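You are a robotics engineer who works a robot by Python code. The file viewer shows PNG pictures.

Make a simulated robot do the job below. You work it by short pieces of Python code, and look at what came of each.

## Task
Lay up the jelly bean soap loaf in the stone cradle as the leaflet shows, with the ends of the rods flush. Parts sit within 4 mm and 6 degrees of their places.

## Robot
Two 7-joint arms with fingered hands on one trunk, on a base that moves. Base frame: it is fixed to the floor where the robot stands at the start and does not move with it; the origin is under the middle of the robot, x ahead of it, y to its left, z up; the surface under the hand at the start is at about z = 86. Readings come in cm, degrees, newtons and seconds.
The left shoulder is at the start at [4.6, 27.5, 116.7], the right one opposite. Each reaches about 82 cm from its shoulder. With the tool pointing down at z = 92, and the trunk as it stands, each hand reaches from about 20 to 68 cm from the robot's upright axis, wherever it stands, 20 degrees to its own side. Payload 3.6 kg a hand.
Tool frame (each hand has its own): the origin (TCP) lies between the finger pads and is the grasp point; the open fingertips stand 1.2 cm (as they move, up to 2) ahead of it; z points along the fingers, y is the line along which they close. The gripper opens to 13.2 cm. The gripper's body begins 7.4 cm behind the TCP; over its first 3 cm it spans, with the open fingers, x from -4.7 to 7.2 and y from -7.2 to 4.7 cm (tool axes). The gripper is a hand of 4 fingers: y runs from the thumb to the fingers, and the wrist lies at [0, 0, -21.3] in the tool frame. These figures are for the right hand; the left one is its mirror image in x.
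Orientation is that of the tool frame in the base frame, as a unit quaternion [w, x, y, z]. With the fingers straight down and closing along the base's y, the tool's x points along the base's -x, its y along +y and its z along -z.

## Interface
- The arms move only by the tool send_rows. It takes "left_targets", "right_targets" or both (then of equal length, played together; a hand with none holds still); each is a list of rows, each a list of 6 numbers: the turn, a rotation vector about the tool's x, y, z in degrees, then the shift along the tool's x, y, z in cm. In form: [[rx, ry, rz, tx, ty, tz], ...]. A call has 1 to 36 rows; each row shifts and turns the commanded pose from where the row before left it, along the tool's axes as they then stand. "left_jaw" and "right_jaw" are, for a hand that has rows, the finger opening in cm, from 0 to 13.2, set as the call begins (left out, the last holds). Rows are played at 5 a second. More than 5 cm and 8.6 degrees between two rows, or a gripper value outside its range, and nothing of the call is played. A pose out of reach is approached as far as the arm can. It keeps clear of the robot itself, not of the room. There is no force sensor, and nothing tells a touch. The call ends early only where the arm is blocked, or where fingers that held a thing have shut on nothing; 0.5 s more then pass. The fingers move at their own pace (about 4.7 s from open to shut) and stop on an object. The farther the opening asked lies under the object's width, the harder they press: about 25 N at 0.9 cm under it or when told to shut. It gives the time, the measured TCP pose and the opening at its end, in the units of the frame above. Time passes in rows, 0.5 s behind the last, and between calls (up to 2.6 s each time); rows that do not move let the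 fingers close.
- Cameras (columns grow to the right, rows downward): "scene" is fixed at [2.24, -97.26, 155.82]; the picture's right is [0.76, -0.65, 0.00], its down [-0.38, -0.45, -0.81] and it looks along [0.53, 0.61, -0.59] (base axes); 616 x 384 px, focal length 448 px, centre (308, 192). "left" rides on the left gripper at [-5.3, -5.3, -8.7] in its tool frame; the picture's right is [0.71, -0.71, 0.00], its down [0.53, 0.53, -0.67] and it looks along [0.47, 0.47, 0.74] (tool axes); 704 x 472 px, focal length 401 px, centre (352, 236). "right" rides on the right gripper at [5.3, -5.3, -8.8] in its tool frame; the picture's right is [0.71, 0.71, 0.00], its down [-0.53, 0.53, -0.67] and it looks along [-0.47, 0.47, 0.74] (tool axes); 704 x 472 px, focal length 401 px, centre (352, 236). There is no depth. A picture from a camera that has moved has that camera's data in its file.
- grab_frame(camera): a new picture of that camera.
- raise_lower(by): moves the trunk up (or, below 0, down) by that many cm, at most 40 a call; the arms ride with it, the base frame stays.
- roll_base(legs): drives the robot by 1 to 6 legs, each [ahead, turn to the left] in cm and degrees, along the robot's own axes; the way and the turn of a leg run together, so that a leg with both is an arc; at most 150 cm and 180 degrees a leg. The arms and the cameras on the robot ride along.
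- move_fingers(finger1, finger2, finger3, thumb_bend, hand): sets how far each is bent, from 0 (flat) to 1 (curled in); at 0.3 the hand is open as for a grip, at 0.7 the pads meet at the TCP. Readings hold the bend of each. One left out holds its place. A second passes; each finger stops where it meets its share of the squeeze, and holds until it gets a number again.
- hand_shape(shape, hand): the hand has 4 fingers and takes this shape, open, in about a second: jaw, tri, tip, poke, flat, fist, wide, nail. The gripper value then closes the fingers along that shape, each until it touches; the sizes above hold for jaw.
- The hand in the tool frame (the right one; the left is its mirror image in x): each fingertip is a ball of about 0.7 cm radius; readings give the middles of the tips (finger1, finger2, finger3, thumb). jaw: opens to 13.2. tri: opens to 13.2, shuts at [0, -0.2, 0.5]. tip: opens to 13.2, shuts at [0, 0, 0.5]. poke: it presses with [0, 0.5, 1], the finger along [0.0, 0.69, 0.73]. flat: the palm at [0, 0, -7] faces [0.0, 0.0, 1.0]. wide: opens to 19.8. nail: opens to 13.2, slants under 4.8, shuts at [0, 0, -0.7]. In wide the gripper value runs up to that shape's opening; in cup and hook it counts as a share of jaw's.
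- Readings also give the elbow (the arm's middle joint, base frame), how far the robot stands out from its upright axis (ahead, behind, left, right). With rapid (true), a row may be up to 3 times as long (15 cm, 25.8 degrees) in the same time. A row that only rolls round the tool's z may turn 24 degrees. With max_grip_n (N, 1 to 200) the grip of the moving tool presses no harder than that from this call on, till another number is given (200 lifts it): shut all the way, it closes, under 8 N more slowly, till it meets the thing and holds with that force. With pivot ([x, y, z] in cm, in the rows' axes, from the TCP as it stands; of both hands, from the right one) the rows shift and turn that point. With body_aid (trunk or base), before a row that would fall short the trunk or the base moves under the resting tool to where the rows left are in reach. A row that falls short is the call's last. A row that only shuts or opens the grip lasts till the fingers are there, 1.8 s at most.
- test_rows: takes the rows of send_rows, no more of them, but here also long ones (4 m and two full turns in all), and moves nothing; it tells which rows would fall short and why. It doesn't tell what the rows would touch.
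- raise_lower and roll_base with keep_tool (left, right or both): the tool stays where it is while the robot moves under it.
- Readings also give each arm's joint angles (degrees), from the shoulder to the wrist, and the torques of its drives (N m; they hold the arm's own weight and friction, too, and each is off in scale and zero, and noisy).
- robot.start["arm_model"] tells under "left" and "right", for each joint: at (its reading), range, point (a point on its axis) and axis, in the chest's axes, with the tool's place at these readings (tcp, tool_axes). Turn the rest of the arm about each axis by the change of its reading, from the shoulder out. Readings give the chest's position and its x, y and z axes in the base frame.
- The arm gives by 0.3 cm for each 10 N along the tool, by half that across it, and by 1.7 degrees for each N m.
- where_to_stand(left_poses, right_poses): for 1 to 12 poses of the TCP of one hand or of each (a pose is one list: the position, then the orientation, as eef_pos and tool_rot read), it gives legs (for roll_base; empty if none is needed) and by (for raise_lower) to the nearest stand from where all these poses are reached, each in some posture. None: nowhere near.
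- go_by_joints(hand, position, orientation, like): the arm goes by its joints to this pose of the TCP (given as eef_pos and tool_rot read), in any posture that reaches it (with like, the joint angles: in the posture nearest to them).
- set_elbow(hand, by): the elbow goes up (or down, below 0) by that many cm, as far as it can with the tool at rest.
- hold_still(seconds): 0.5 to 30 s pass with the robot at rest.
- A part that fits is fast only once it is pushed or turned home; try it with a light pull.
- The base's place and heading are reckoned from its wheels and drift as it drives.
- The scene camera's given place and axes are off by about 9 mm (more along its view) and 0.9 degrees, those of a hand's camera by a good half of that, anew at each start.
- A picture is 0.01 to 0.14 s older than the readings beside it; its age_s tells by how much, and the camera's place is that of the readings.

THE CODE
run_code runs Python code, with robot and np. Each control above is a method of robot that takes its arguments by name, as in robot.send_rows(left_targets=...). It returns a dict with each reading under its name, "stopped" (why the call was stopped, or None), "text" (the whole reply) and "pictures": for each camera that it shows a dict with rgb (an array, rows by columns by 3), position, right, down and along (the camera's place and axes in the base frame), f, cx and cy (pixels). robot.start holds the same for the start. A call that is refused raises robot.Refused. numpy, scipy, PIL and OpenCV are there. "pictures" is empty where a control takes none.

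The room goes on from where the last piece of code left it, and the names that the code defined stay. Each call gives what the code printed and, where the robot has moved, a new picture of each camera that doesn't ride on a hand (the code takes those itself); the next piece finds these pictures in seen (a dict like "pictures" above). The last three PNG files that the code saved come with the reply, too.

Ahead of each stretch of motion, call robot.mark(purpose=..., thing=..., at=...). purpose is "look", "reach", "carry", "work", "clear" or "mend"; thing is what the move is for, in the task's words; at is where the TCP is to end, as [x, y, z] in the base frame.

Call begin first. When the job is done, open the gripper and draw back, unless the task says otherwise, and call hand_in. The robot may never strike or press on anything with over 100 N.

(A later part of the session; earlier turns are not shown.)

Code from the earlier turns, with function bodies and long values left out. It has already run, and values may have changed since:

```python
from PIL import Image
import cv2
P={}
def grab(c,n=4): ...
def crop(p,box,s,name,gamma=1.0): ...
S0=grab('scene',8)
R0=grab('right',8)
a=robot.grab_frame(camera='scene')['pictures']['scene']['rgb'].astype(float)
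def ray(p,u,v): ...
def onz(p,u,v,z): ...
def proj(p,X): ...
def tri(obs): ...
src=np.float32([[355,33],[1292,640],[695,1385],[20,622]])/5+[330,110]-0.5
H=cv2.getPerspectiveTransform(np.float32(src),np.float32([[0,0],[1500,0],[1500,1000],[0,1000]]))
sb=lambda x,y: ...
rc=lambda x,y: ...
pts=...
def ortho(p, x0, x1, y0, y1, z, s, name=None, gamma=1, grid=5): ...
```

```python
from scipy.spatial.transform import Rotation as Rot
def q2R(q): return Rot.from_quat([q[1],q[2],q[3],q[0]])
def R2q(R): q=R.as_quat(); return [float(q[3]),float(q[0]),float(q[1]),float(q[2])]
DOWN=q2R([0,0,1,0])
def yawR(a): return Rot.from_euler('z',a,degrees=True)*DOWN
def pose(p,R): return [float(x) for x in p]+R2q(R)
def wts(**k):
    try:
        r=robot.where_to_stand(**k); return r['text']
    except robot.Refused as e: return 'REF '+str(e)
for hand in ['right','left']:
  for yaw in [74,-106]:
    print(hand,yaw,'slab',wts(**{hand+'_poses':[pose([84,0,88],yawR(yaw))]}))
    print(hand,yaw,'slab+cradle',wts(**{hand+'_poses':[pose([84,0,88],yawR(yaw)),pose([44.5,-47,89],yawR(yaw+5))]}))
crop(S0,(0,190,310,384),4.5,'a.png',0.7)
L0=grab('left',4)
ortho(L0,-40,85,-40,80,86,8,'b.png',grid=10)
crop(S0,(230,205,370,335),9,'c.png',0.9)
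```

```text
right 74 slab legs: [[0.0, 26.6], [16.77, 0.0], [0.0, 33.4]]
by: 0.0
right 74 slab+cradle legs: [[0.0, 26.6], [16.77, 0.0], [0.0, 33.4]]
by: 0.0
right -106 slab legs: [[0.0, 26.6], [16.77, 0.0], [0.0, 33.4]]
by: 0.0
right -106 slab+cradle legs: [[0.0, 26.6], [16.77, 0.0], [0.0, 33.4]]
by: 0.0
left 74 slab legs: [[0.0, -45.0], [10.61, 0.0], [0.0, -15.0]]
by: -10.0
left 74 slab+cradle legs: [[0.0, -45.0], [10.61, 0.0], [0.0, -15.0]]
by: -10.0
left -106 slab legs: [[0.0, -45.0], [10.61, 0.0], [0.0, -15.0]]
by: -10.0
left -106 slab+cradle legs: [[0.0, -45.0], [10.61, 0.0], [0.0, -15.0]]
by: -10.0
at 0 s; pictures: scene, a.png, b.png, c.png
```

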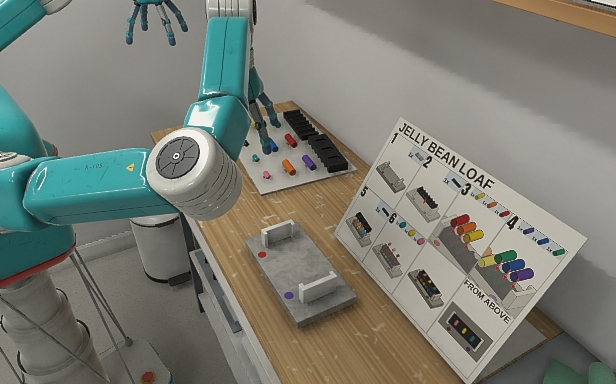

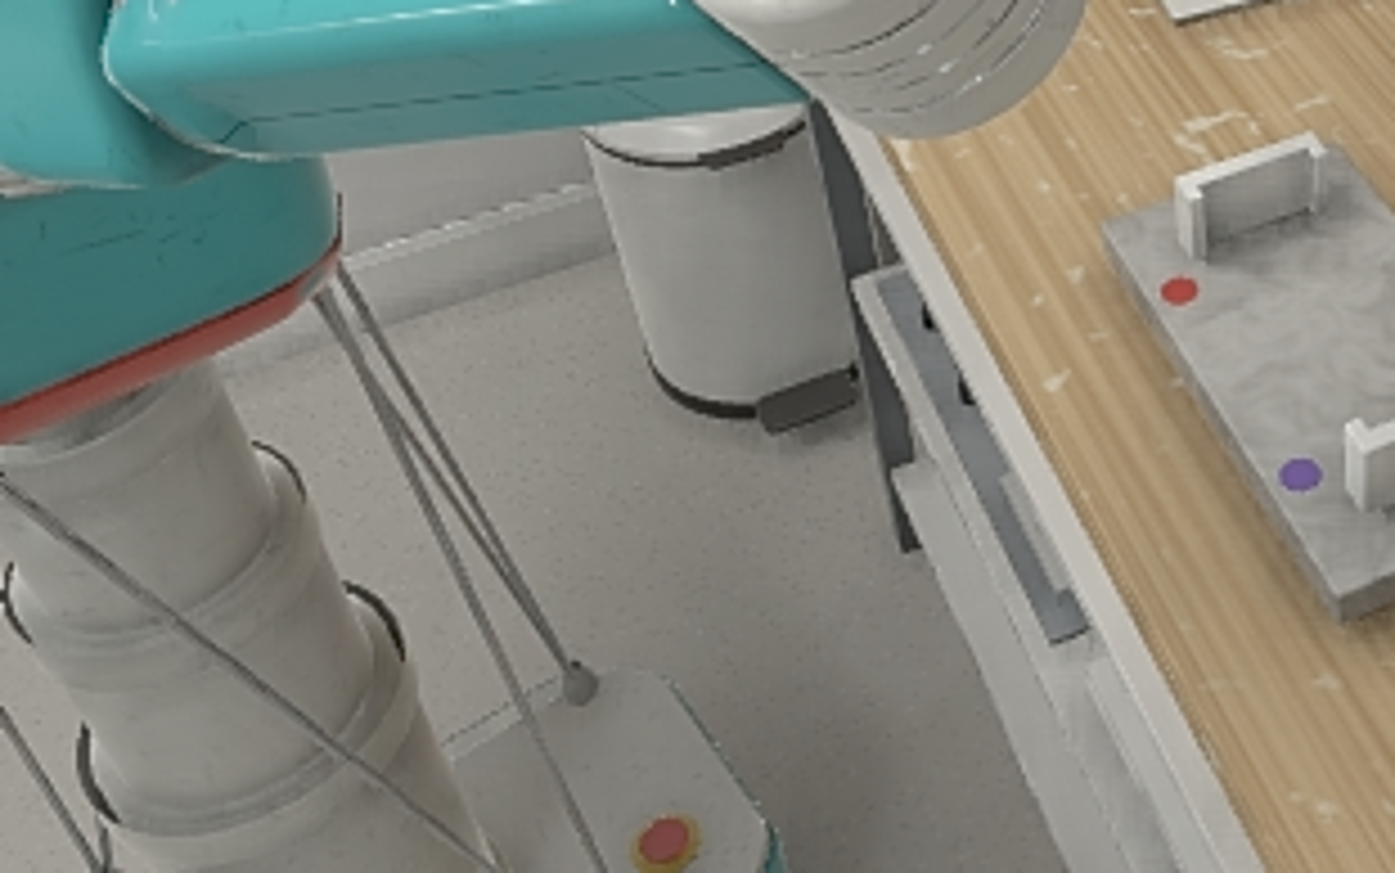

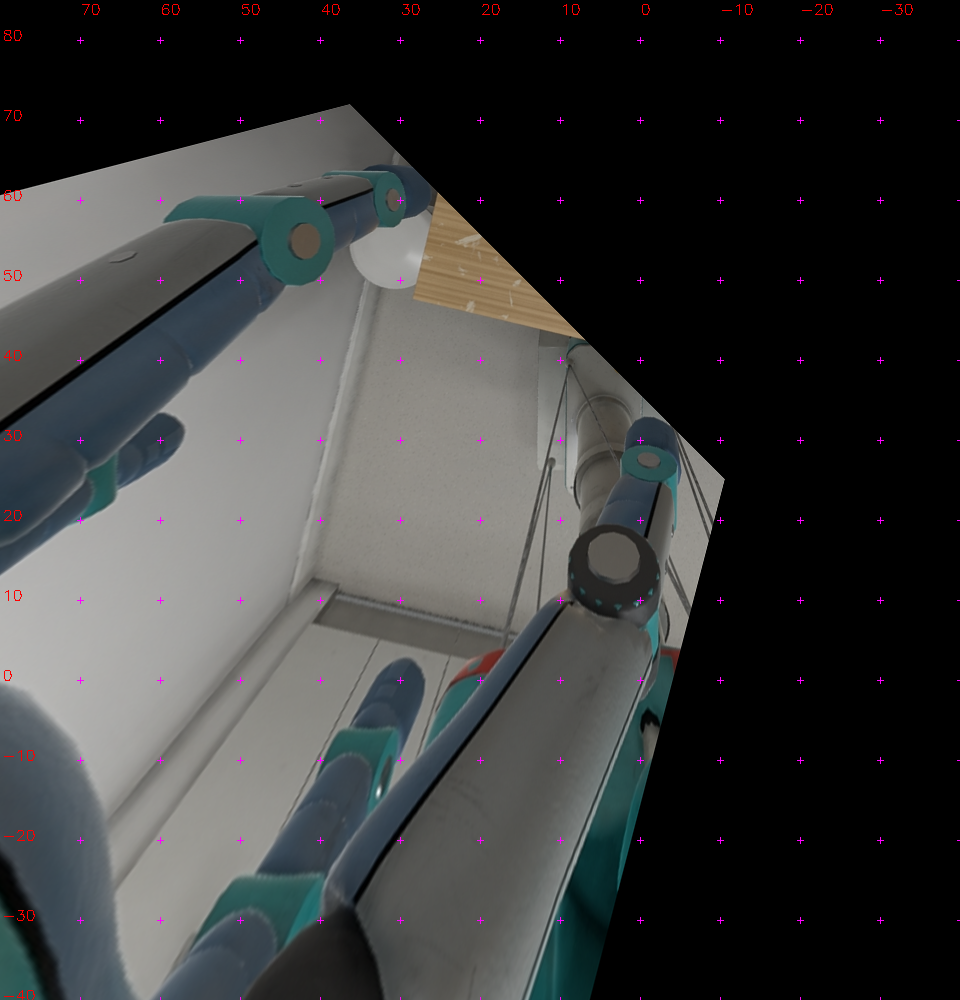

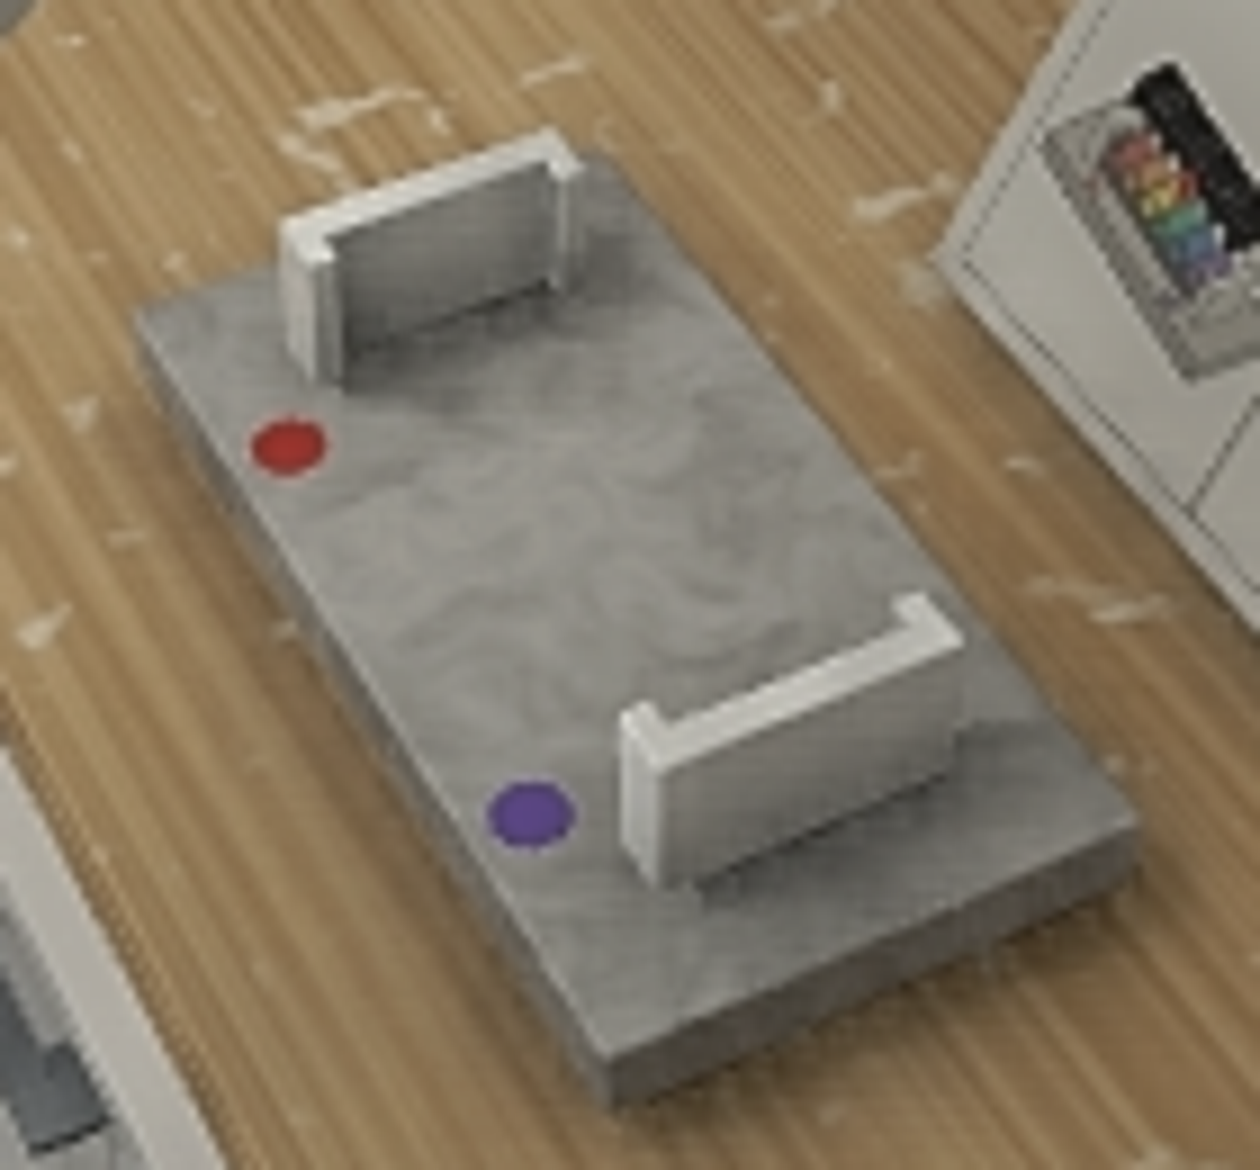

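```python
print('ball',tri([(S0,578/4.5,190+683/4.5),(L0,444,39)]))
for z in [20,25,30]:
    print(z,'base top',[onz(S0,x/4.5,190+y/4.5,z) for x,y in [(660,675),(770,830),(785,870),(445,745)]])
for z in [10,15,20]: print(z,'fender',[onz(L0,x/2,y/2,z) for x,y in [(805,103),(965,292),(850,45),(780,70)]])
print('room corner',onz(L0,385,318,0),onz(L0,215,137,0),onz(L0,540,265,0))
print('edge',onz(L0,261,116,86),onz(L0,440,0,86))
for z in [70,75,80]: print('drawer',[onz(S0,x/4.5,190+y/4.5,z) for x,y in [(852,282),(1035,650)]])
print('edge scene',[onz(S0,x/4.5,190+y/4.5,86) for x,y in [(885,145),(1265,870)]])
from scipy.optimize import least_squares
AM=robot.start['arm_model']
def fk(hand,q):
    m=AM[hand]; R=np.eye(3); t=np.zeros(3); pts=[]
    for i in range(7):
        p=np.array(m['point'][i]); a=np.array(m['axis'][i]); a=a/np.linalg.norm(a)
        pts.append(R@p+t)
        Ri=Rot.from_rotvec(a*np.radians(q[i]-m['at'][i])).as_matrix()
        t=R@(p-Ri@p)+t; R=R@Ri
    return R@np.array(m['tcp'])+t, R@np.array(m['tool_axes']).T, np.array(pts)
Cp=np.array(robot.start['chest position']); CR=np.array(robot.start['chest axes']).T
p,R,pts=fk('left',robot.start['left_joint angles']); print(Cp+CR@p,CR@R)
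def chest(bx,by,h,dz=0):
    Rz=Rot.from_euler('z',h,degrees=True).as_matrix()
    return Rz@Cp+[bx,by,dz],Rz@CR
def ik(hand,P,Rt,ch,q0,w=0.002):
    cp,cR=ch; rg=np.array(AM[hand]['range'])
    def f(q):
        p,R,_=fk(hand,q)
        return np.r_[cp+cR@p-P,Rot.from_matrix((cR@R)@Rt.as_matrix().T).as_rotvec()*30,w*(q-q0)]
    s=least_squares(f,np.clip(q0,rg[:,0]+.1,rg[:,1]-.1),bounds=(rg[:,0],rg[:,1]))
    return s.x,np.linalg.norm(s.fun[:6]),cp+cR@fk(hand,s.x)[2][3]
for st in [(7,-6,-75),(8,-8,-62)]:
    ch=chest(*st); print(st,'shoulder',ch[0]+ch[1]@np.array(AM['left']['point'][1]))
    q=np.array(robot.start['left_joint angles'])
    for nm,Pp,a in [('slab',[84,0,88.5],-61),('cradle',[44.5,-47,90],-57),('red',[76,-6,88.5],-16),('cr',[46,-41,91],-102),('green',[80,6,88.5],-16),('cp',[43,-53,91],-102),('top',[78,-17,89],-61),('pink',[60,-15,89],-16),('cp',[43,-53,101],-102)]:
        q,e,el=ik('left',np.array(Pp,float),yawR(a),ch,q); print(nm,q.round(0),round(e,2),el)
```

```text
ball (array([17.5 , 12.09, 25.58]), [array([2.9, 0.1]), array([0.6, 4.2])])
20 base top [array([22.59, 13.99, 20.  ]), array([22.96, -3.88, 20.  ]), array([22.32, -7.47, 20.  ]), array([ 7.48, 18.76, 20.  ])]
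25 base top [array([21.84,  9.9 , 25.  ]), array([22.2 , -7.31, 25.  ]), array([ 21.58, -10.78,  25.  ]), array([ 7.29, 14.49, 25.  ])]
30 base top [array([21.09,  5.8 , 30.  ]), array([ 21.44, -10.75,  30.  ]), array([ 20.84, -14.08,  30.  ]), array([ 7.09, 10.22, 30.  ])]
10 fender [array([18.49, 22.63, 10.  ]), array([-23.21,  23.16,  10.  ]), array([19.9 , 13.51, 10.  ]), array([24.23, 22.26, 10.  ])]
15 fender [array([20.01, 21.96, 15.  ]), array([-19.94,  22.47,  15.  ]), array([21.36, 13.23, 15.  ]), array([25.51, 21.61, 15.  ])]
20 fender [array([21.54, 21.29, 20.  ]), array([-16.66,  21.78,  20.  ]), array([22.83, 12.94, 20.  ]), array([26.8 , 20.96, 20.  ])]
room corner [-81.06 117.54   0.  ] [40.31 89.5   0.  ] [-101.75   39.82    0.  ]
edge [47.69 28.34 86.  ] [42.71  7.   86.  ]
drawer [array([36.06, -8.05, 70.  ]), array([ 30.03, -37.88,  70.  ])]
drawer [array([ 34.09, -13.25,  75.  ]), array([ 28.41, -41.34,  75.  ])]
drawer [array([ 32.12, -18.45,  80.  ]), array([ 26.8, -44.8,  80. ])]
edge scene [array([ 36.28, -16.35,  86.  ]), array([ 26.05, -62.71,  86.  ])]
[ 49.33  12.   120.44] [[-1.  0. -0.]
 [ 0.  1. -0.]
 [ 0. -0. -1.]]
(7, -6, -75) shoulder [ 34.62  -3.41 116.75]
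slab [  96.  128. -134.   80.  -67.   61. -117.] 0.0 [ 61.14  12.29 122.58]
cradle [ 110.   53. -125.   95.  -63.   52.  -27.] 0.0 [ 54.11 -25.31 127.85]
red [  88.  131. -122.  104.  -78.   59.  -49.] 0.0 [ 60.    13.55 123.89]
cr [  99.   68. -107.  110.  -80.   64.  -62.] 0.0 [ 60.53 -19.25 124.66]
green [  84.  138. -127.   90.  -68.   58.  -74.] 0.0 [ 57.37  16.77 124.25]
cp [  99.   47. -107.   78.  -68.   66.  -74.] 0.0 [ 53.06 -28.05 122.95]
top [  88.  112. -119.   93.  -71.   60.  -88.] 0.0 [ 64.15   4.41 123.96]
pink [  89.  124. -116.  135.  -94.   61.   -5.] 0.0 [ 61.81  10.3  124.21]
cp [101.  51. -92.  77. -71.  83. -74.] 0.0 [ 54.27 -26.47 124.88]
(8, -8, -62) shoulder [ 34.33   0.74 116.75]
slab [  67.  109. -102.   80.  -63.   60. -113.] 0.0 [ 62.28  13.59 123.24]
cradle [  99.   39. -103.   82.  -72.   66.  -28.] 0.0 [ 55.   -22.28 122.06]
red [  87.  112. -115.  102.  -76.   59.  -45.] 0.0 [ 61.53  14.61 124.03]
cr [  99.   51. -101.   99.  -78.   66.  -67.] 0.0 [ 58.97 -17.58 123.29]
green [  83.  121. -119.   91.  -68.   57.  -68.] 0.0 [ 58.67  18.99 124.4 ]
cp [  99.   27. -102.   62.  -67.   71.  -82.] 0.0 [ 50.04 -26.17 120.54]
top [  90.   93. -115.   88.  -70.   61.  -86.] 0.0 [ 64.73   5.14 123.37]
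pink [  93.  103. -114.  130.  -92.   61.   -2.] 0.0 [ 63.32  10.1  124.31]
cp [103.  31. -89.  61. -71.  85. -81.] 0.0 [ 50.67 -25.13 123.65]
at 0 s; pictures: none, as the robot has not moved
```

```python
robot.mark(purpose="reach",thing="grooved bottom slab of the soap loaf",at=[32.8,-48.9,120.2])
r=robot.roll_base(legs=[[0,-40],[8,-30]]); print(r['text'])
LOG=[]
def snap(tag,n=3,scene=False):
    global last
    rs=[robot.grab_frame(camera='left') for i in range(n)]
    p=dict(rs[-1]['pictures']['left']); p['rgb']=np.mean([q['pictures']['left']['rgb'].astype(float) for q in rs],0).clip(0,255).astype(np.uint8)
    src=rs[-1] if 'left_eef_pos' in rs[-1] else last
    p['tcp']=np.array(src['left_eef_pos']); p['R']=q2R(src['left_tool_rot']); p['tips']=np.array(src['left_fingertips']); p['tag']=tag
    p['scene']=grab('scene',3)
    LOG.append(p); return p
last=r
print(robot.grab_frame(camera='left').keys())
p=snap('afterturn'); crop(p,(0,0,704,472),2,'a.png')
```

```text
clock: 4.4
left_eef_pos: [37.53, -46.89, 120.2]
left_tool_rot: [-0.001, 0.574, 0.819, 0.001]
left_grip_width: 13.19
left_shape: jaw
left_bend: [0.3, 0.3, 0.3, 0.3]
left_fingertips: [[-7.34, -0.01, 0.55], [0.0, 7.29, 0.48], [7.26, -0.04, 0.45], [-0.01, -7.26, 0.49]]
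left_joint angles: [109.9, 38.1, -62.3, 66.2, -74.8, 113.7, -32.7]
left_joint torques: [19.99, 1.85, 5.56, -0.29, -0.18, -0.12, 0.04]
left_elbow: [50.89, -24.65, 129.42]
right_eef_pos: [-8.54, -55.79, 114.89]
right_tool_rot: [-0.001, 0.575, 0.818, 0.001]
right_grip_width: 13.18
right_shape: jaw
right_bend: [0.3, 0.3, 0.3, 0.3]
right_fingertips: [[7.14, 0.01, 0.47], [0.0, 7.16, 0.56], [-7.25, 0.02, 0.49], [-0.02, -7.29, 0.51]]
right_joint angles: [85.0, 75.8, -46.5, 100.5, -72.2, 115.3, 139.8]
right_joint torques: [10.7, 3.52, 4.83, -1.06, -0.15, 0.07, -0.01]
right_elbow: [-31.49, -44.29, 123.47]
trunk travel left (down, up): [-41.8, 25.7]
robot x, y, heading: [9.54, -4.49, -69.9]
stands out: [57.4, 26.1, 39.6, 59.1]
chest position: [9.63, -5.43, 114.13]
chest axes: [[0.3413, -0.9394, -0.0316], [0.9399, 0.3414, 0.0002], [0.0106, -0.0297, 0.9995]]
dict_keys(['stopped', 'text', 'taken', 'pictures'])
at 4 s; pictures: scene, a.png
```

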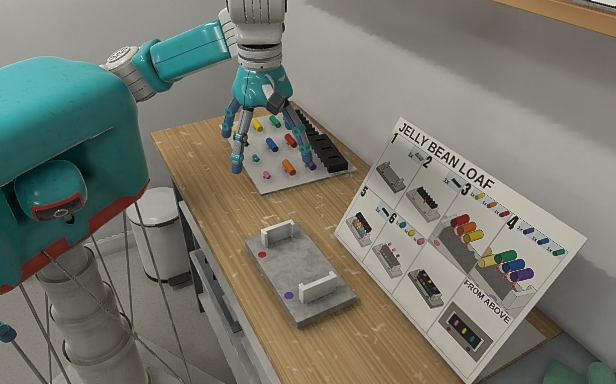

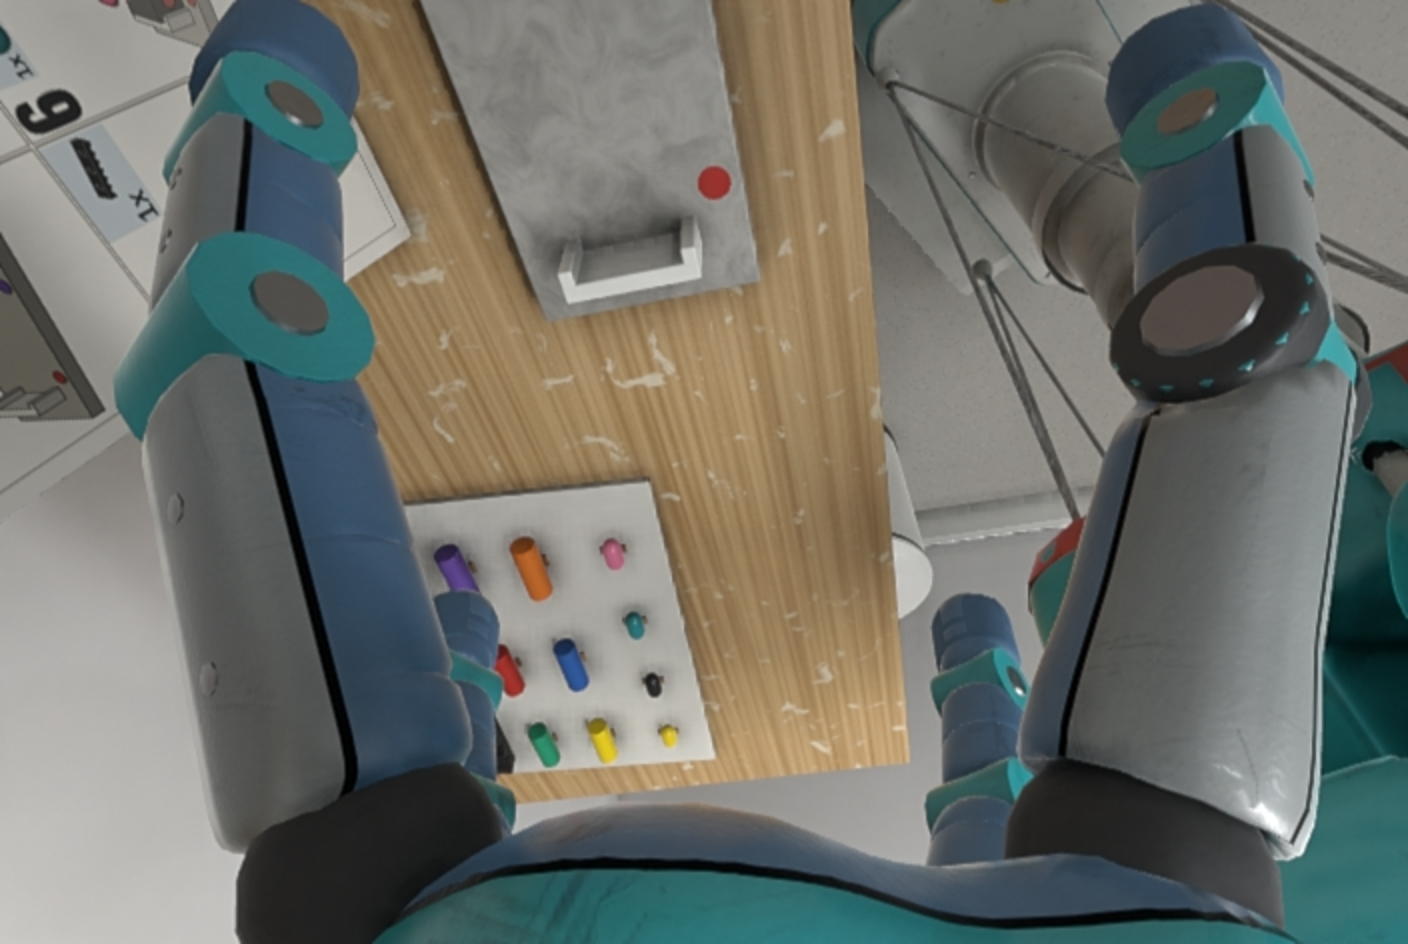

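```python
print('stopped',r['stopped'])
print('back corner',onz(*rc(828,1077),86),'slab corners',[onz(*rc(*c),87.8) for c in [(512,805),(650,765),(850,975),(728,1003)]])
from scipy.interpolate import CubicSpline, PchipInterpolator
CMD={'p':np.array(r['left_eef_pos']),'R':q2R(r['left_tool_rot'])}
def yaw_of(R): 
    y=R.as_matrix()[:,1]; return (np.degrees(np.arctan2(y[1],y[0]))-90+180)%360-180
def mkrows(way,v=3.0,w=6.0,ease=True,minrows=2):
    # way: list of (pos,R); smooth path from the commanded pose
    Ps=np.array([CMD['p']]+[np.array(a,float) for a,_ in way]); Rs=[CMD['R']]+[b for _,b in way]
    rv=np.array([(b*Rs[0].inv()).as_rotvec(degrees=True) for b in Rs])
    d=np.maximum(np.linalg.norm(np.diff(Ps,axis=0),axis=1)/v,np.linalg.norm(np.diff(rv,axis=0),axis=1)/w)+1e-6
    s=np.r_[0,np.cumsum(d)]; f=PchipInterpolator(s,np.c_[Ps,rv])
    n=max(minrows,int(np.ceil(s[-1]))+(2 if ease else 0))
    while True:
        wt=np.ones(n)
        if ease and n>=4: wt[0]=wt[-1]=.35; wt[1]=wt[-2]=.75
        X=f(np.cumsum(wt)/wt.sum()*s[-1]); rows=[]; p,R=Ps[0],Rs[0]
        for x in X:
            Rn=Rot.from_rotvec(x[3:],degrees=True)*Rs[0]
            rows.append(np.r_[(R.inv()*Rn).as_rotvec(degrees=True),R.inv().apply(x[:3]-p)]); p,R=x[:3],Rn
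        rows=np.array(rows)
        if np.linalg.norm(rows[:,:3],axis=1).max()<8.5 and np.linalg.norm(rows[:,3:],axis=1).max()<4.9: break
        n+=1
    return rows.tolist()
def brief(r):
    R=q2R(r['left_tool_rot'])
    print('t',r['clock'],'stop',r['stopped'],'pos',r['left_eef_pos'],'err',np.array(r['left_eef_pos'])-CMD['p'],'roterr',(R*CMD['R'].inv()).as_rotvec(degrees=True),'yaw %.1f'%yaw_of(R),'w',r['left_grip_width'],'\n  bend',r['left_bend'],'tips',r['left_fingertips'],'\n  q',r['left_joint angles'],'tq',r['left_joint torques'],'elbow',r['left_elbow'],'chest',r['chest position'])
def go(way,v=3.0,w=6.0,ease=True,minrows=2,test=True,pad=0,**k):
    global last
    rows=mkrows(way,v,w,ease,minrows)+[[0]*6]*pad
    last=robot.send_rows(left_targets=rows,**k)
    CMD['p']=np.array(way[-1][0],float); CMD['R']=way[-1][1]
    print(len(rows),'rows',end=' '); brief(last); return last
def test(way,**k):
    print(robot.test_rows(left_targets=mkrows(way,**k))['text'])
test([([60,-30,112],yawR(-65)),([80,-8,104],yawR(-61)),([83,-1,88],yawR(-61))])
```

```text
stopped None
back corner [95.15 17.01 86.  ] slab corners [array([85.12, -8.44, 87.8 ]), array([79.77, -6.59, 87.8 ]), array([85.32,  8.68, 87.8 ]), array([90.48,  6.77, 87.8 ])]
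every row is in reach
left fingertips at the last pose, as now bent (base frame): [[86.6, -7.5, 87.6], [89.4, 2.5, 87.6], [79.5, 5.3, 87.6], [76.6, -4.6, 87.6]]
at 4 s; pictures: scene
```

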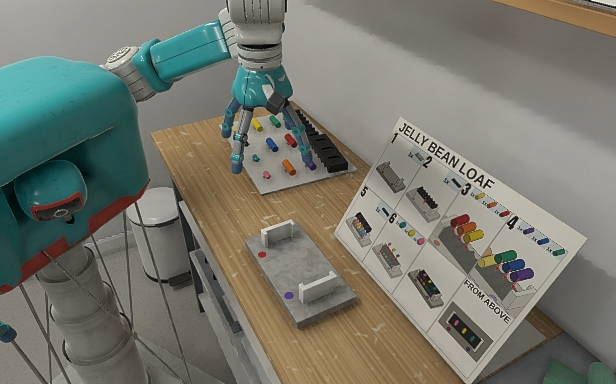

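```python
A=np.array([-81.06,117.54]);B=np.array([40.31,89.5]); t=(B-A)/np.linalg.norm(B-A); print(t)
for uv in [(861/2,778/2),(877/2,875/2)]:
    o,d=ray(R0,*uv); s=np.linalg.solve(np.c_[d[:2],-t],A-o[:2]); X=o+d*s[0]; print(X,X[:2]@[.974,-.227])
robot.mark(purpose="reach",thing="grooved bottom slab of the soap loaf",at=[85,0,88.5])
go([([57,-31,112],yawR(-66))],v=3.5)
p=snap('way1'); crop(p,(0,0,704,472),2,'a.png',0.8); crop(p['scene'],(130,0,430,200),4,'b.png',0.8)
```

```text
[ 0.97 -0.23]
[110.47  73.29  55.55] 90.95857085568204
[110.33  73.32  71.7 ] 90.81225126824265
10 rows t 7.4 stop None pos [57.08, -31.07, 112.21] err [ 0.08 -0.07  0.21] roterr [-0.32 -0.07 -0.33] yaw -66.3 w 13.19 
  bend [0.3, 0.3, 0.3, 0.3] tips [[-7.34, -0.01, 0.55], [0.0, 7.29, 0.48], [7.26, -0.04, 0.45], [-0.01, -7.26, 0.49]] 
  q [101.1, 85.8, -75.5, 105.9, -66.7, 99.5, -42.5] tq [13.58, 0.19, 6.81, -0.85, -0.05, -0.14, 0.07] elbow [65.56, -3.78, 128.02] chest [9.66, -5.43, 114.14]
at 7 s; pictures: scene, a.png, b.png
```

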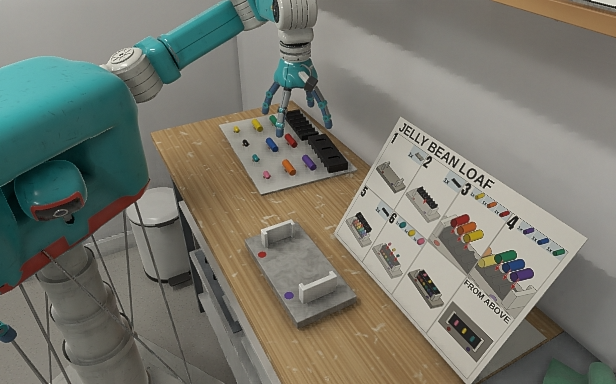

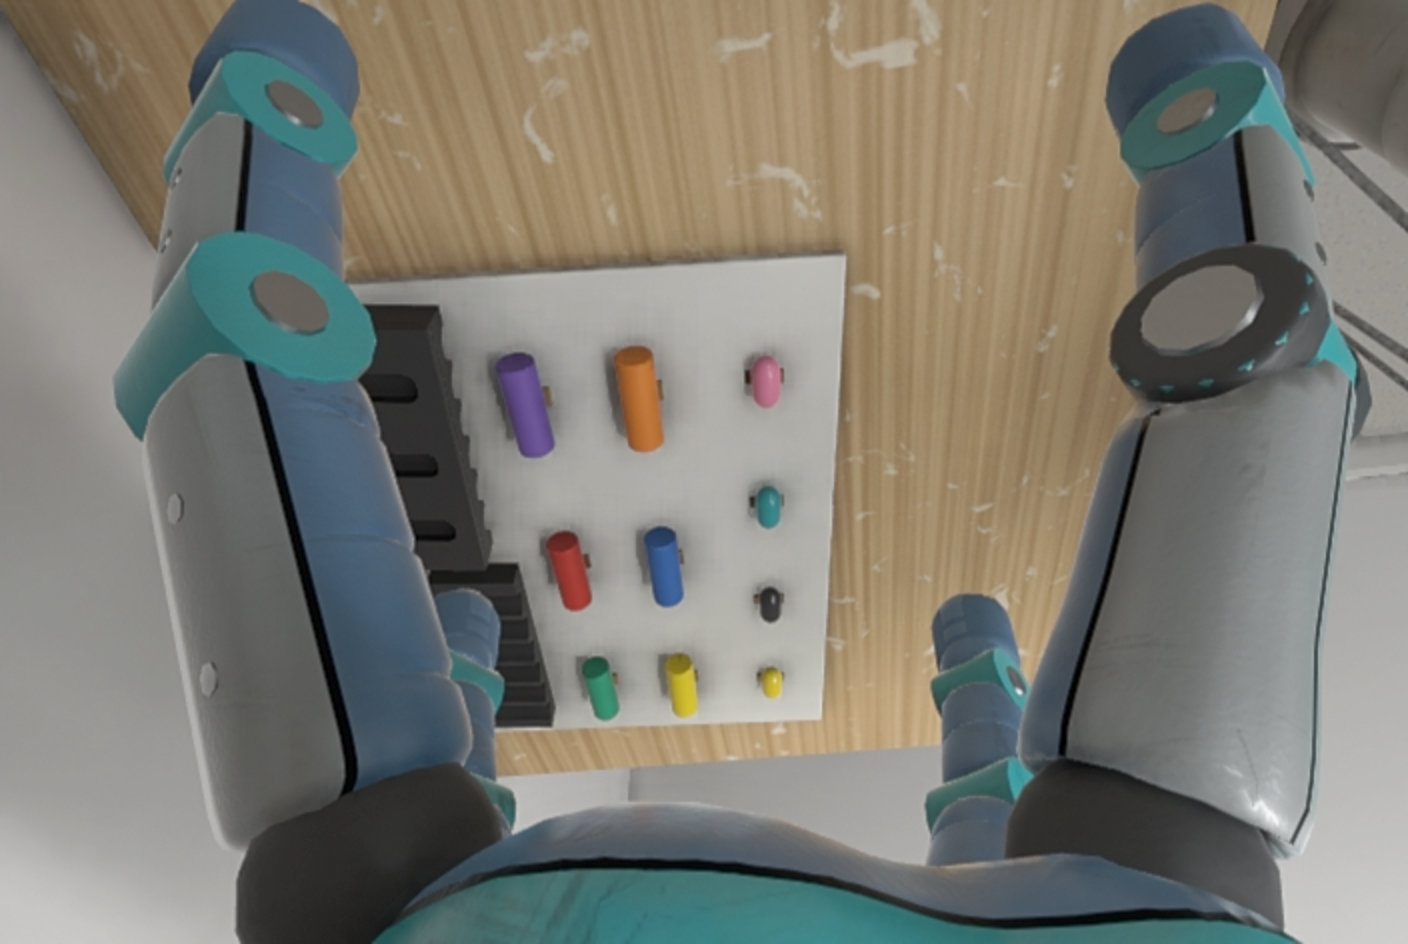

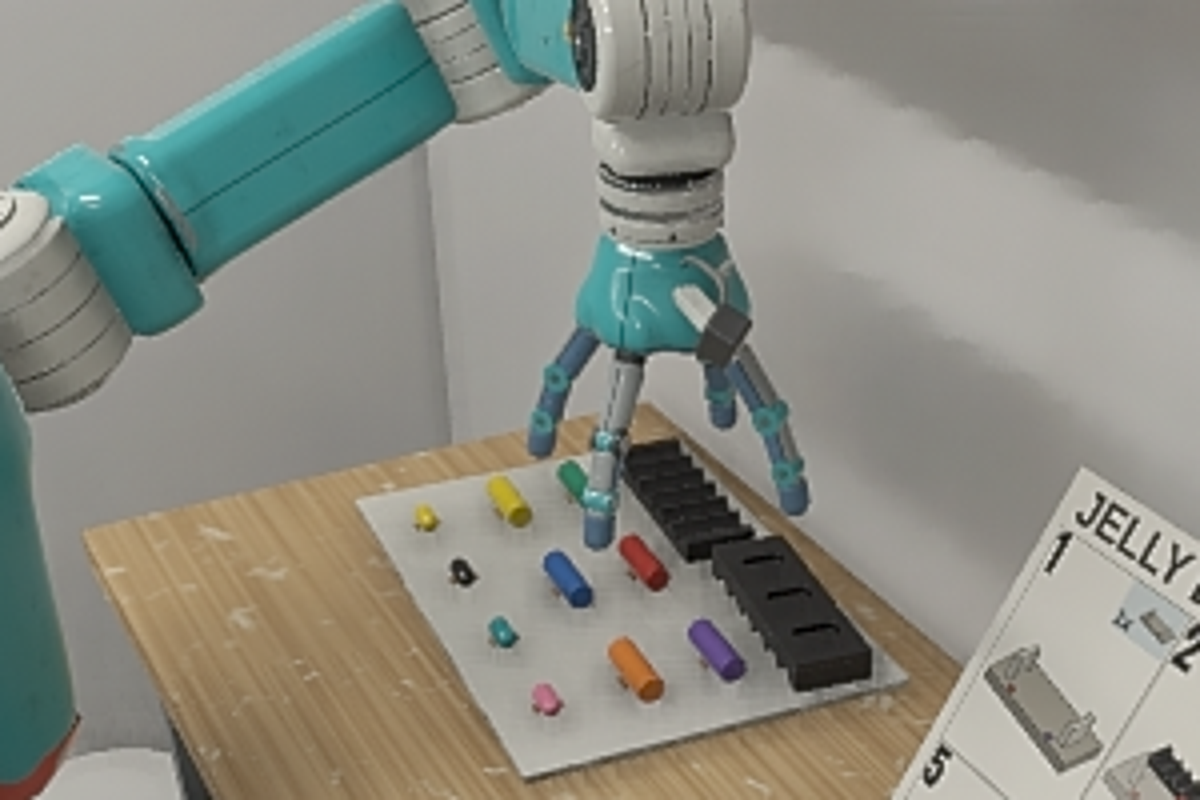

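```python
go([([77,-10,103],yawR(-64))],v=3.5,left_jaw=11.0)
p=snap('way2'); crop(p,(0,0,704,472),2,'a.png',0.6)
ortho(LOG[1],45,95,-35,25,86.3,20,'b.png',0.7); ortho(LOG[2],45,95,-35,25,86.3,20,'c.png',0.7)
for p in LOG:
    Ri=p['R'].inv(); print(Ri.apply(p['position']-p['tcp']),Ri.apply(p['right']).round(4).tolist(),Ri.apply(p['along']).round(4).tolist())
```

```text
11 rows t 10.0 stop None pos [77.06, -9.97, 103.12] err [0.06 0.03 0.12] roterr [0.06 0.1  0.24] yaw -63.8 w 10.68 
  bend [0.37, 0.37, 0.37, 0.38] tips [[-6.05, -0.02, 0.52], [-0.08, 6.1, 0.49], [6.09, -0.04, 0.48], [-0.01, -6.23, 0.51]] 
  q [87.7, 122.9, -90.5, 102.6, -72.6, 86.4, -87.6] tq [3.88, -0.43, 7.31, -0.29, -0.09, -0.03, 0.13] elbow [62.89, 15.42, 125.48] chest [9.66, -5.4, 114.16]
[-5.34 -5.35 -8.73] [0.7063, -0.7079, 0.0009] [0.4721, 0.4718, 0.7445]
[-5.45 -5.59 -8.6 ] [0.7081, -0.7062, 0.0011] [0.4714, 0.4738, 0.7439]
[-5.37 -5.4  -8.8 ] [0.7086, -0.7056, -0.0004] [0.4705, 0.4722, 0.7455]
at 10 s; pictures: scene, a.png, b.png, c.png
```

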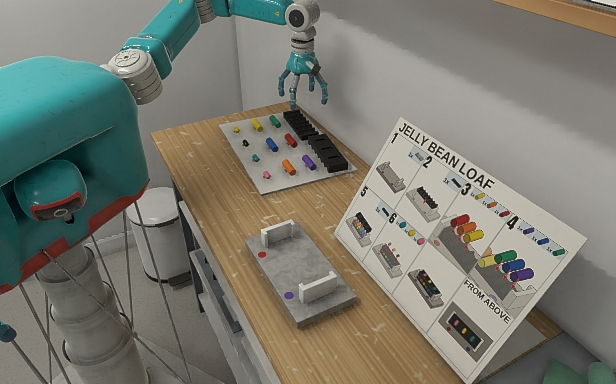

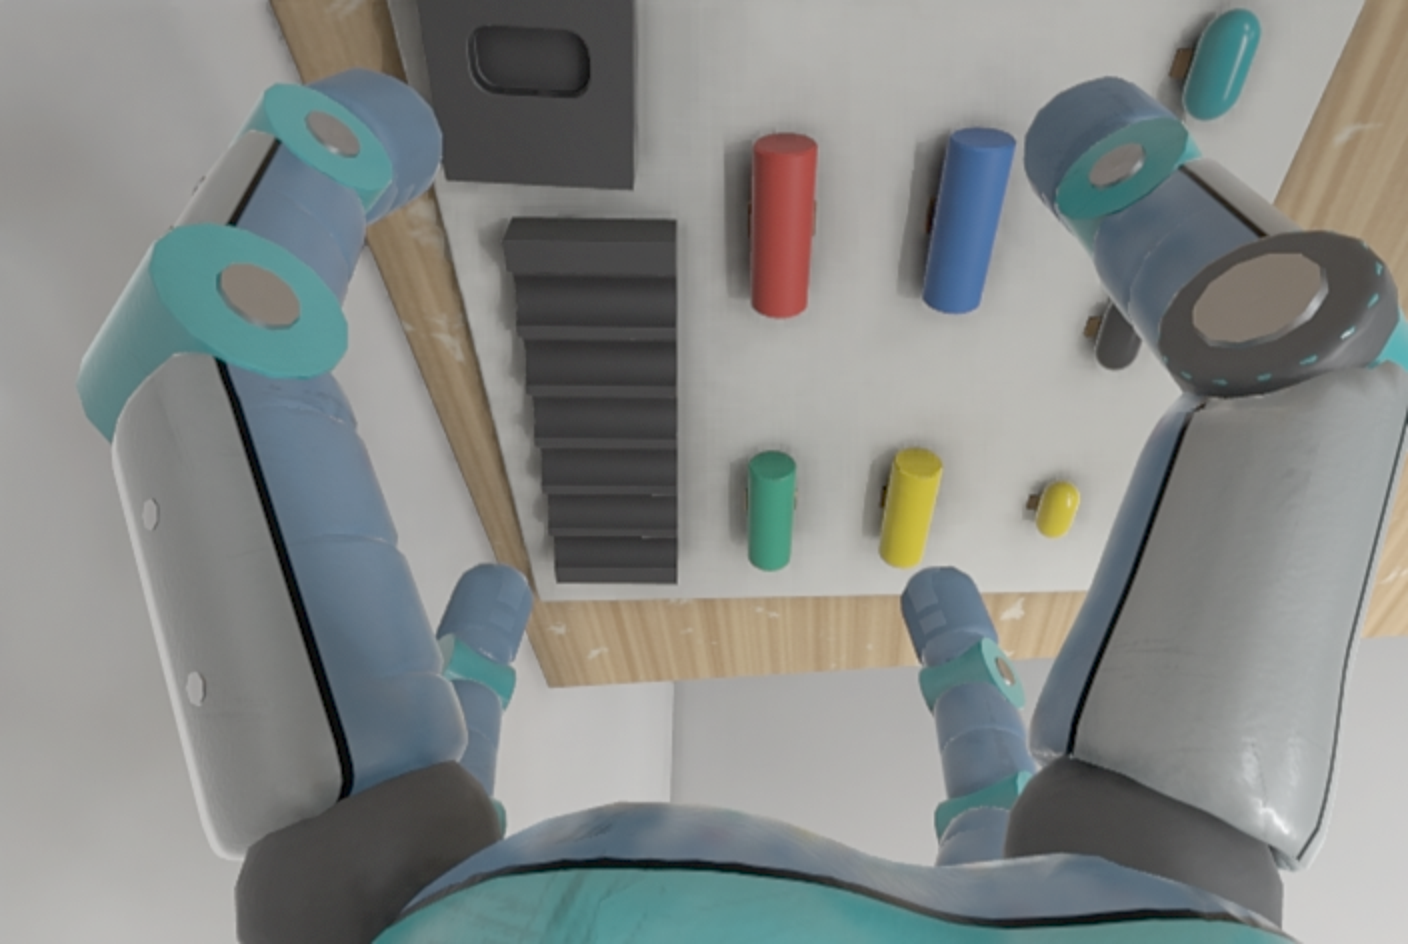

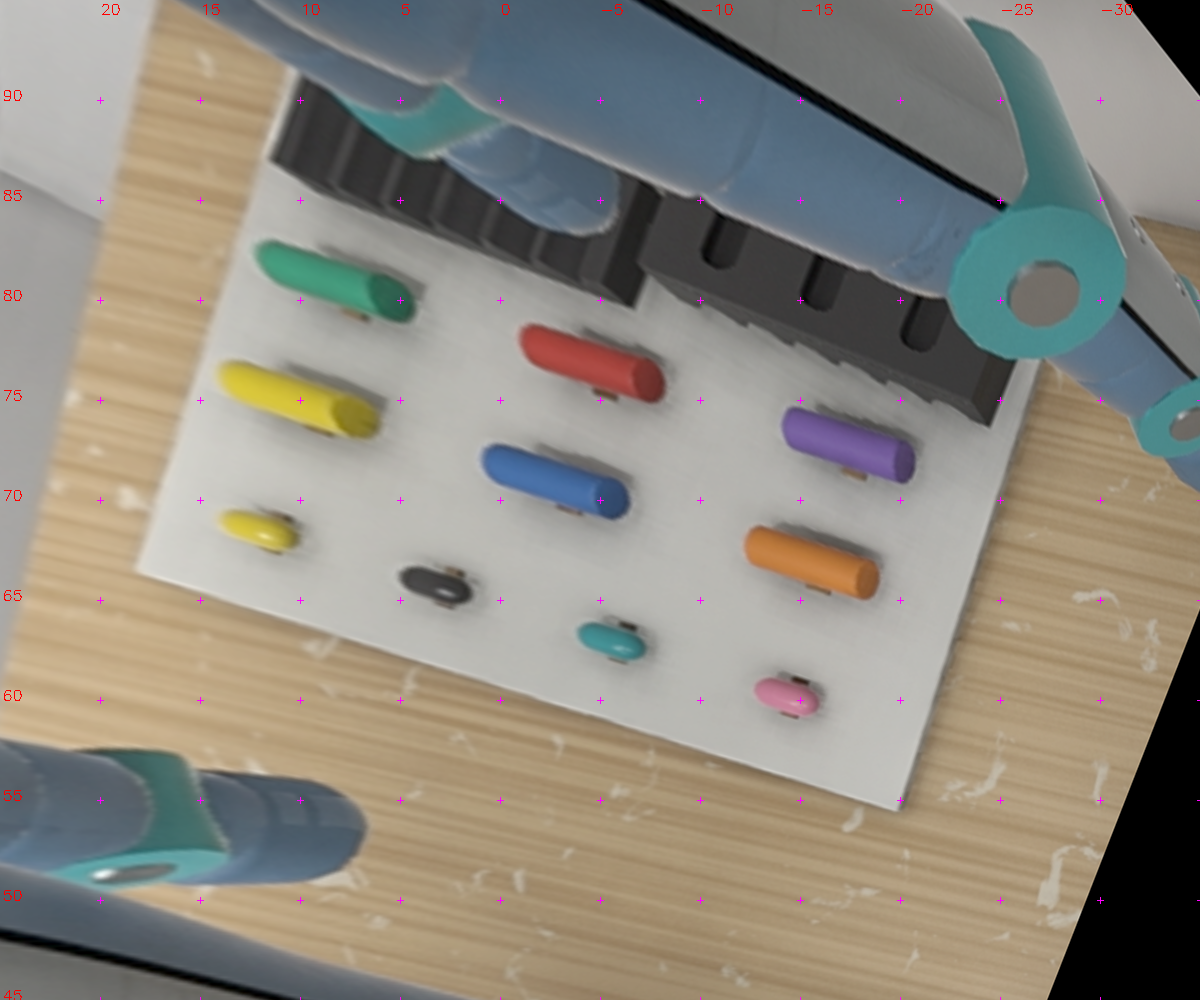

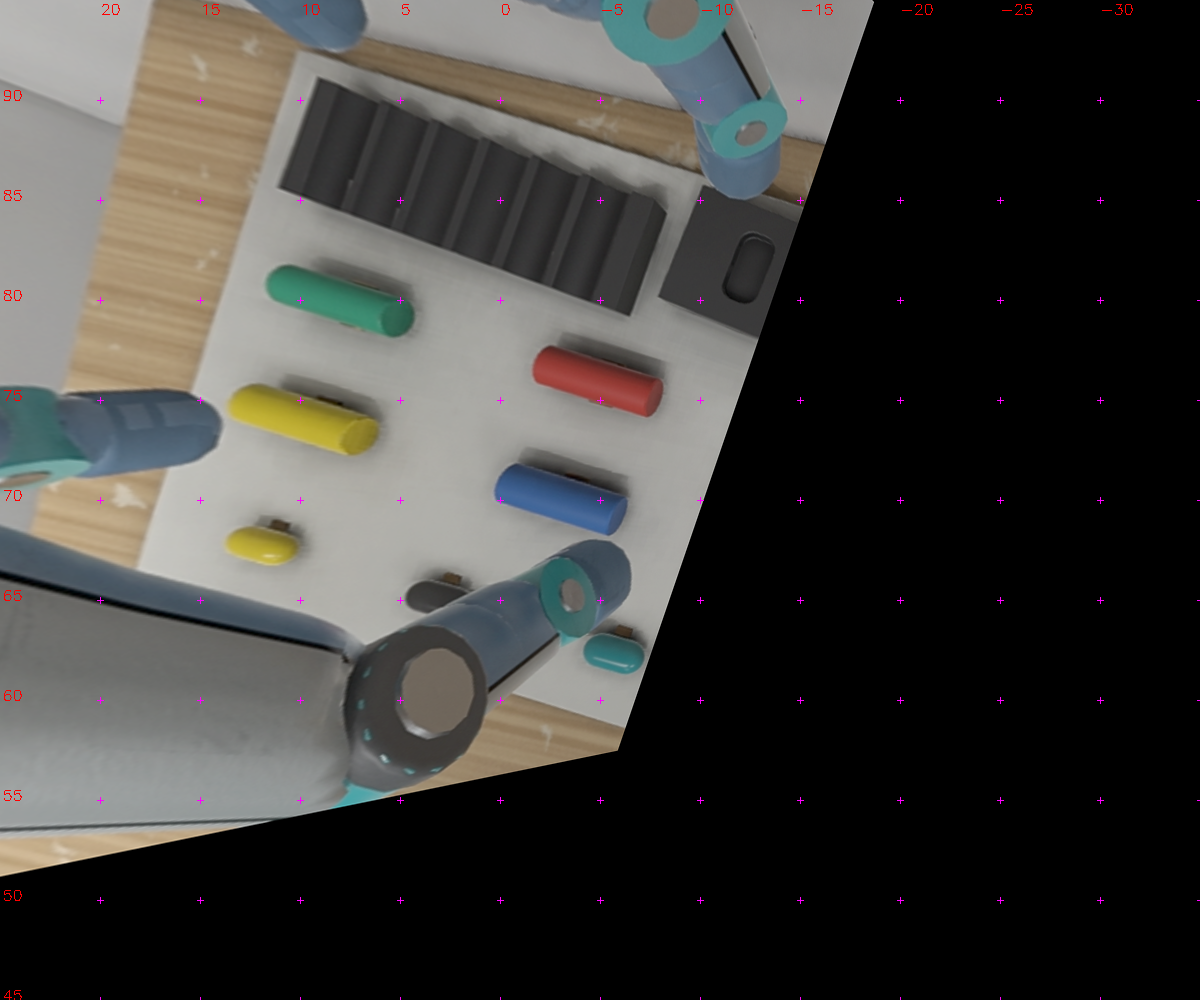

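```python
crop(LOG[1],(60,0,220,130),6,'t1.png',0.7); crop(LOG[1],(520,0,680,130),6,'t2.png',0.7)
def montage(files,name,cols=2):
    ims=[Image.open(f) if isinstance(f,str) else Image.fromarray(f) for f in files]; w=max(i.width for i in ims); h=max(i.height for i in ims)
    M=Image.new('RGB',(w*cols,h*((len(ims)+cols-1)//cols)))
    for k,i in enumerate(ims): M.paste(i,((k%cols)*w,(k//cols)*h))
    M.save(name)
CN=np.array([-5.33,-5.33,-8.75]); al=np.array([.4718,.4718,.7448]); al/=np.linalg.norm(al); ri=np.array([1,-1,0])/2**.5
RN=np.c_[ri,np.cross(al,ri),al]
def mkcam(pos,M,p): return {'position':pos,'right':M[:,0],'down':M[:,1],'along':M[:,2],'f':p['f'],'cx':p['cx'],'cy':p['cy'],'rgb':p['rgb']}
def toolcam(p,m): return mkcam(CN+m[:3],Rot.from_rotvec(m[3:6],degrees=True).as_matrix()@RN,p)
def zoom(p,c,hw,s,gamma=0.7,curves=(),pts=()):
    hw=np.broadcast_to(hw,2); x0,y0=int(c[0]-hw[0]),int(c[1]-hw[1])
    a=(255*(p['rgb']/255.)**gamma).astype(np.uint8)
    im=np.array(Image.fromarray(a).crop((x0,y0,x0+2*hw[0],y0+2*hw[1])).resize((int(2*hw[0]*s),int(2*hw[1]*s)),Image.BICUBIC))
    for cv in curves: cv2.polylines(im,[(((np.array(cv)-[x0,y0])*s-.5)*16).astype(np.int32)],True,(0,255,0),1,cv2.LINE_AA,4)
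    for q in pts: cv2.circle(im,tuple(int(x) for x in (np.array(q)-[x0,y0])*s),1,(255,0,0),-1)
    return im
def sph(cam,C,r,n=60):
    d=C-cam['position'];D=np.linalg.norm(d);d=d/D;a=np.cross(d,cam['right']);a/=np.linalg.norm(a);b=np.cross(d,a);t=np.linspace(0,2*np.pi,n,endpoint=False)[:,None]
    return proj(cam,C-d*r*r/D+r*np.sqrt(1-r*r/D/D)*(a*np.cos(t)+b*np.sin(t)))
def showtips(p,m,name,r=.7):
    cam=toolcam(p,m); ims=[]
    for t in p['tips']:
        c=proj(cam,t); near=(t-cam['position'])@cam['along']<10.5
        ims.append(zoom(p,c,60 if near else 40,5 if near else 7.5,curves=[sph(cam,t,r)],pts=[c]))
    montage(ims,name)
showtips(LOG[1],np.zeros(6),'a.png'); showtips(LOG[2],np.zeros(6),'b.png')
import os; os.remove('t1.png'); os.remove('t2.png')
```

```text
at 10 s; pictures: a.png, b.png
```

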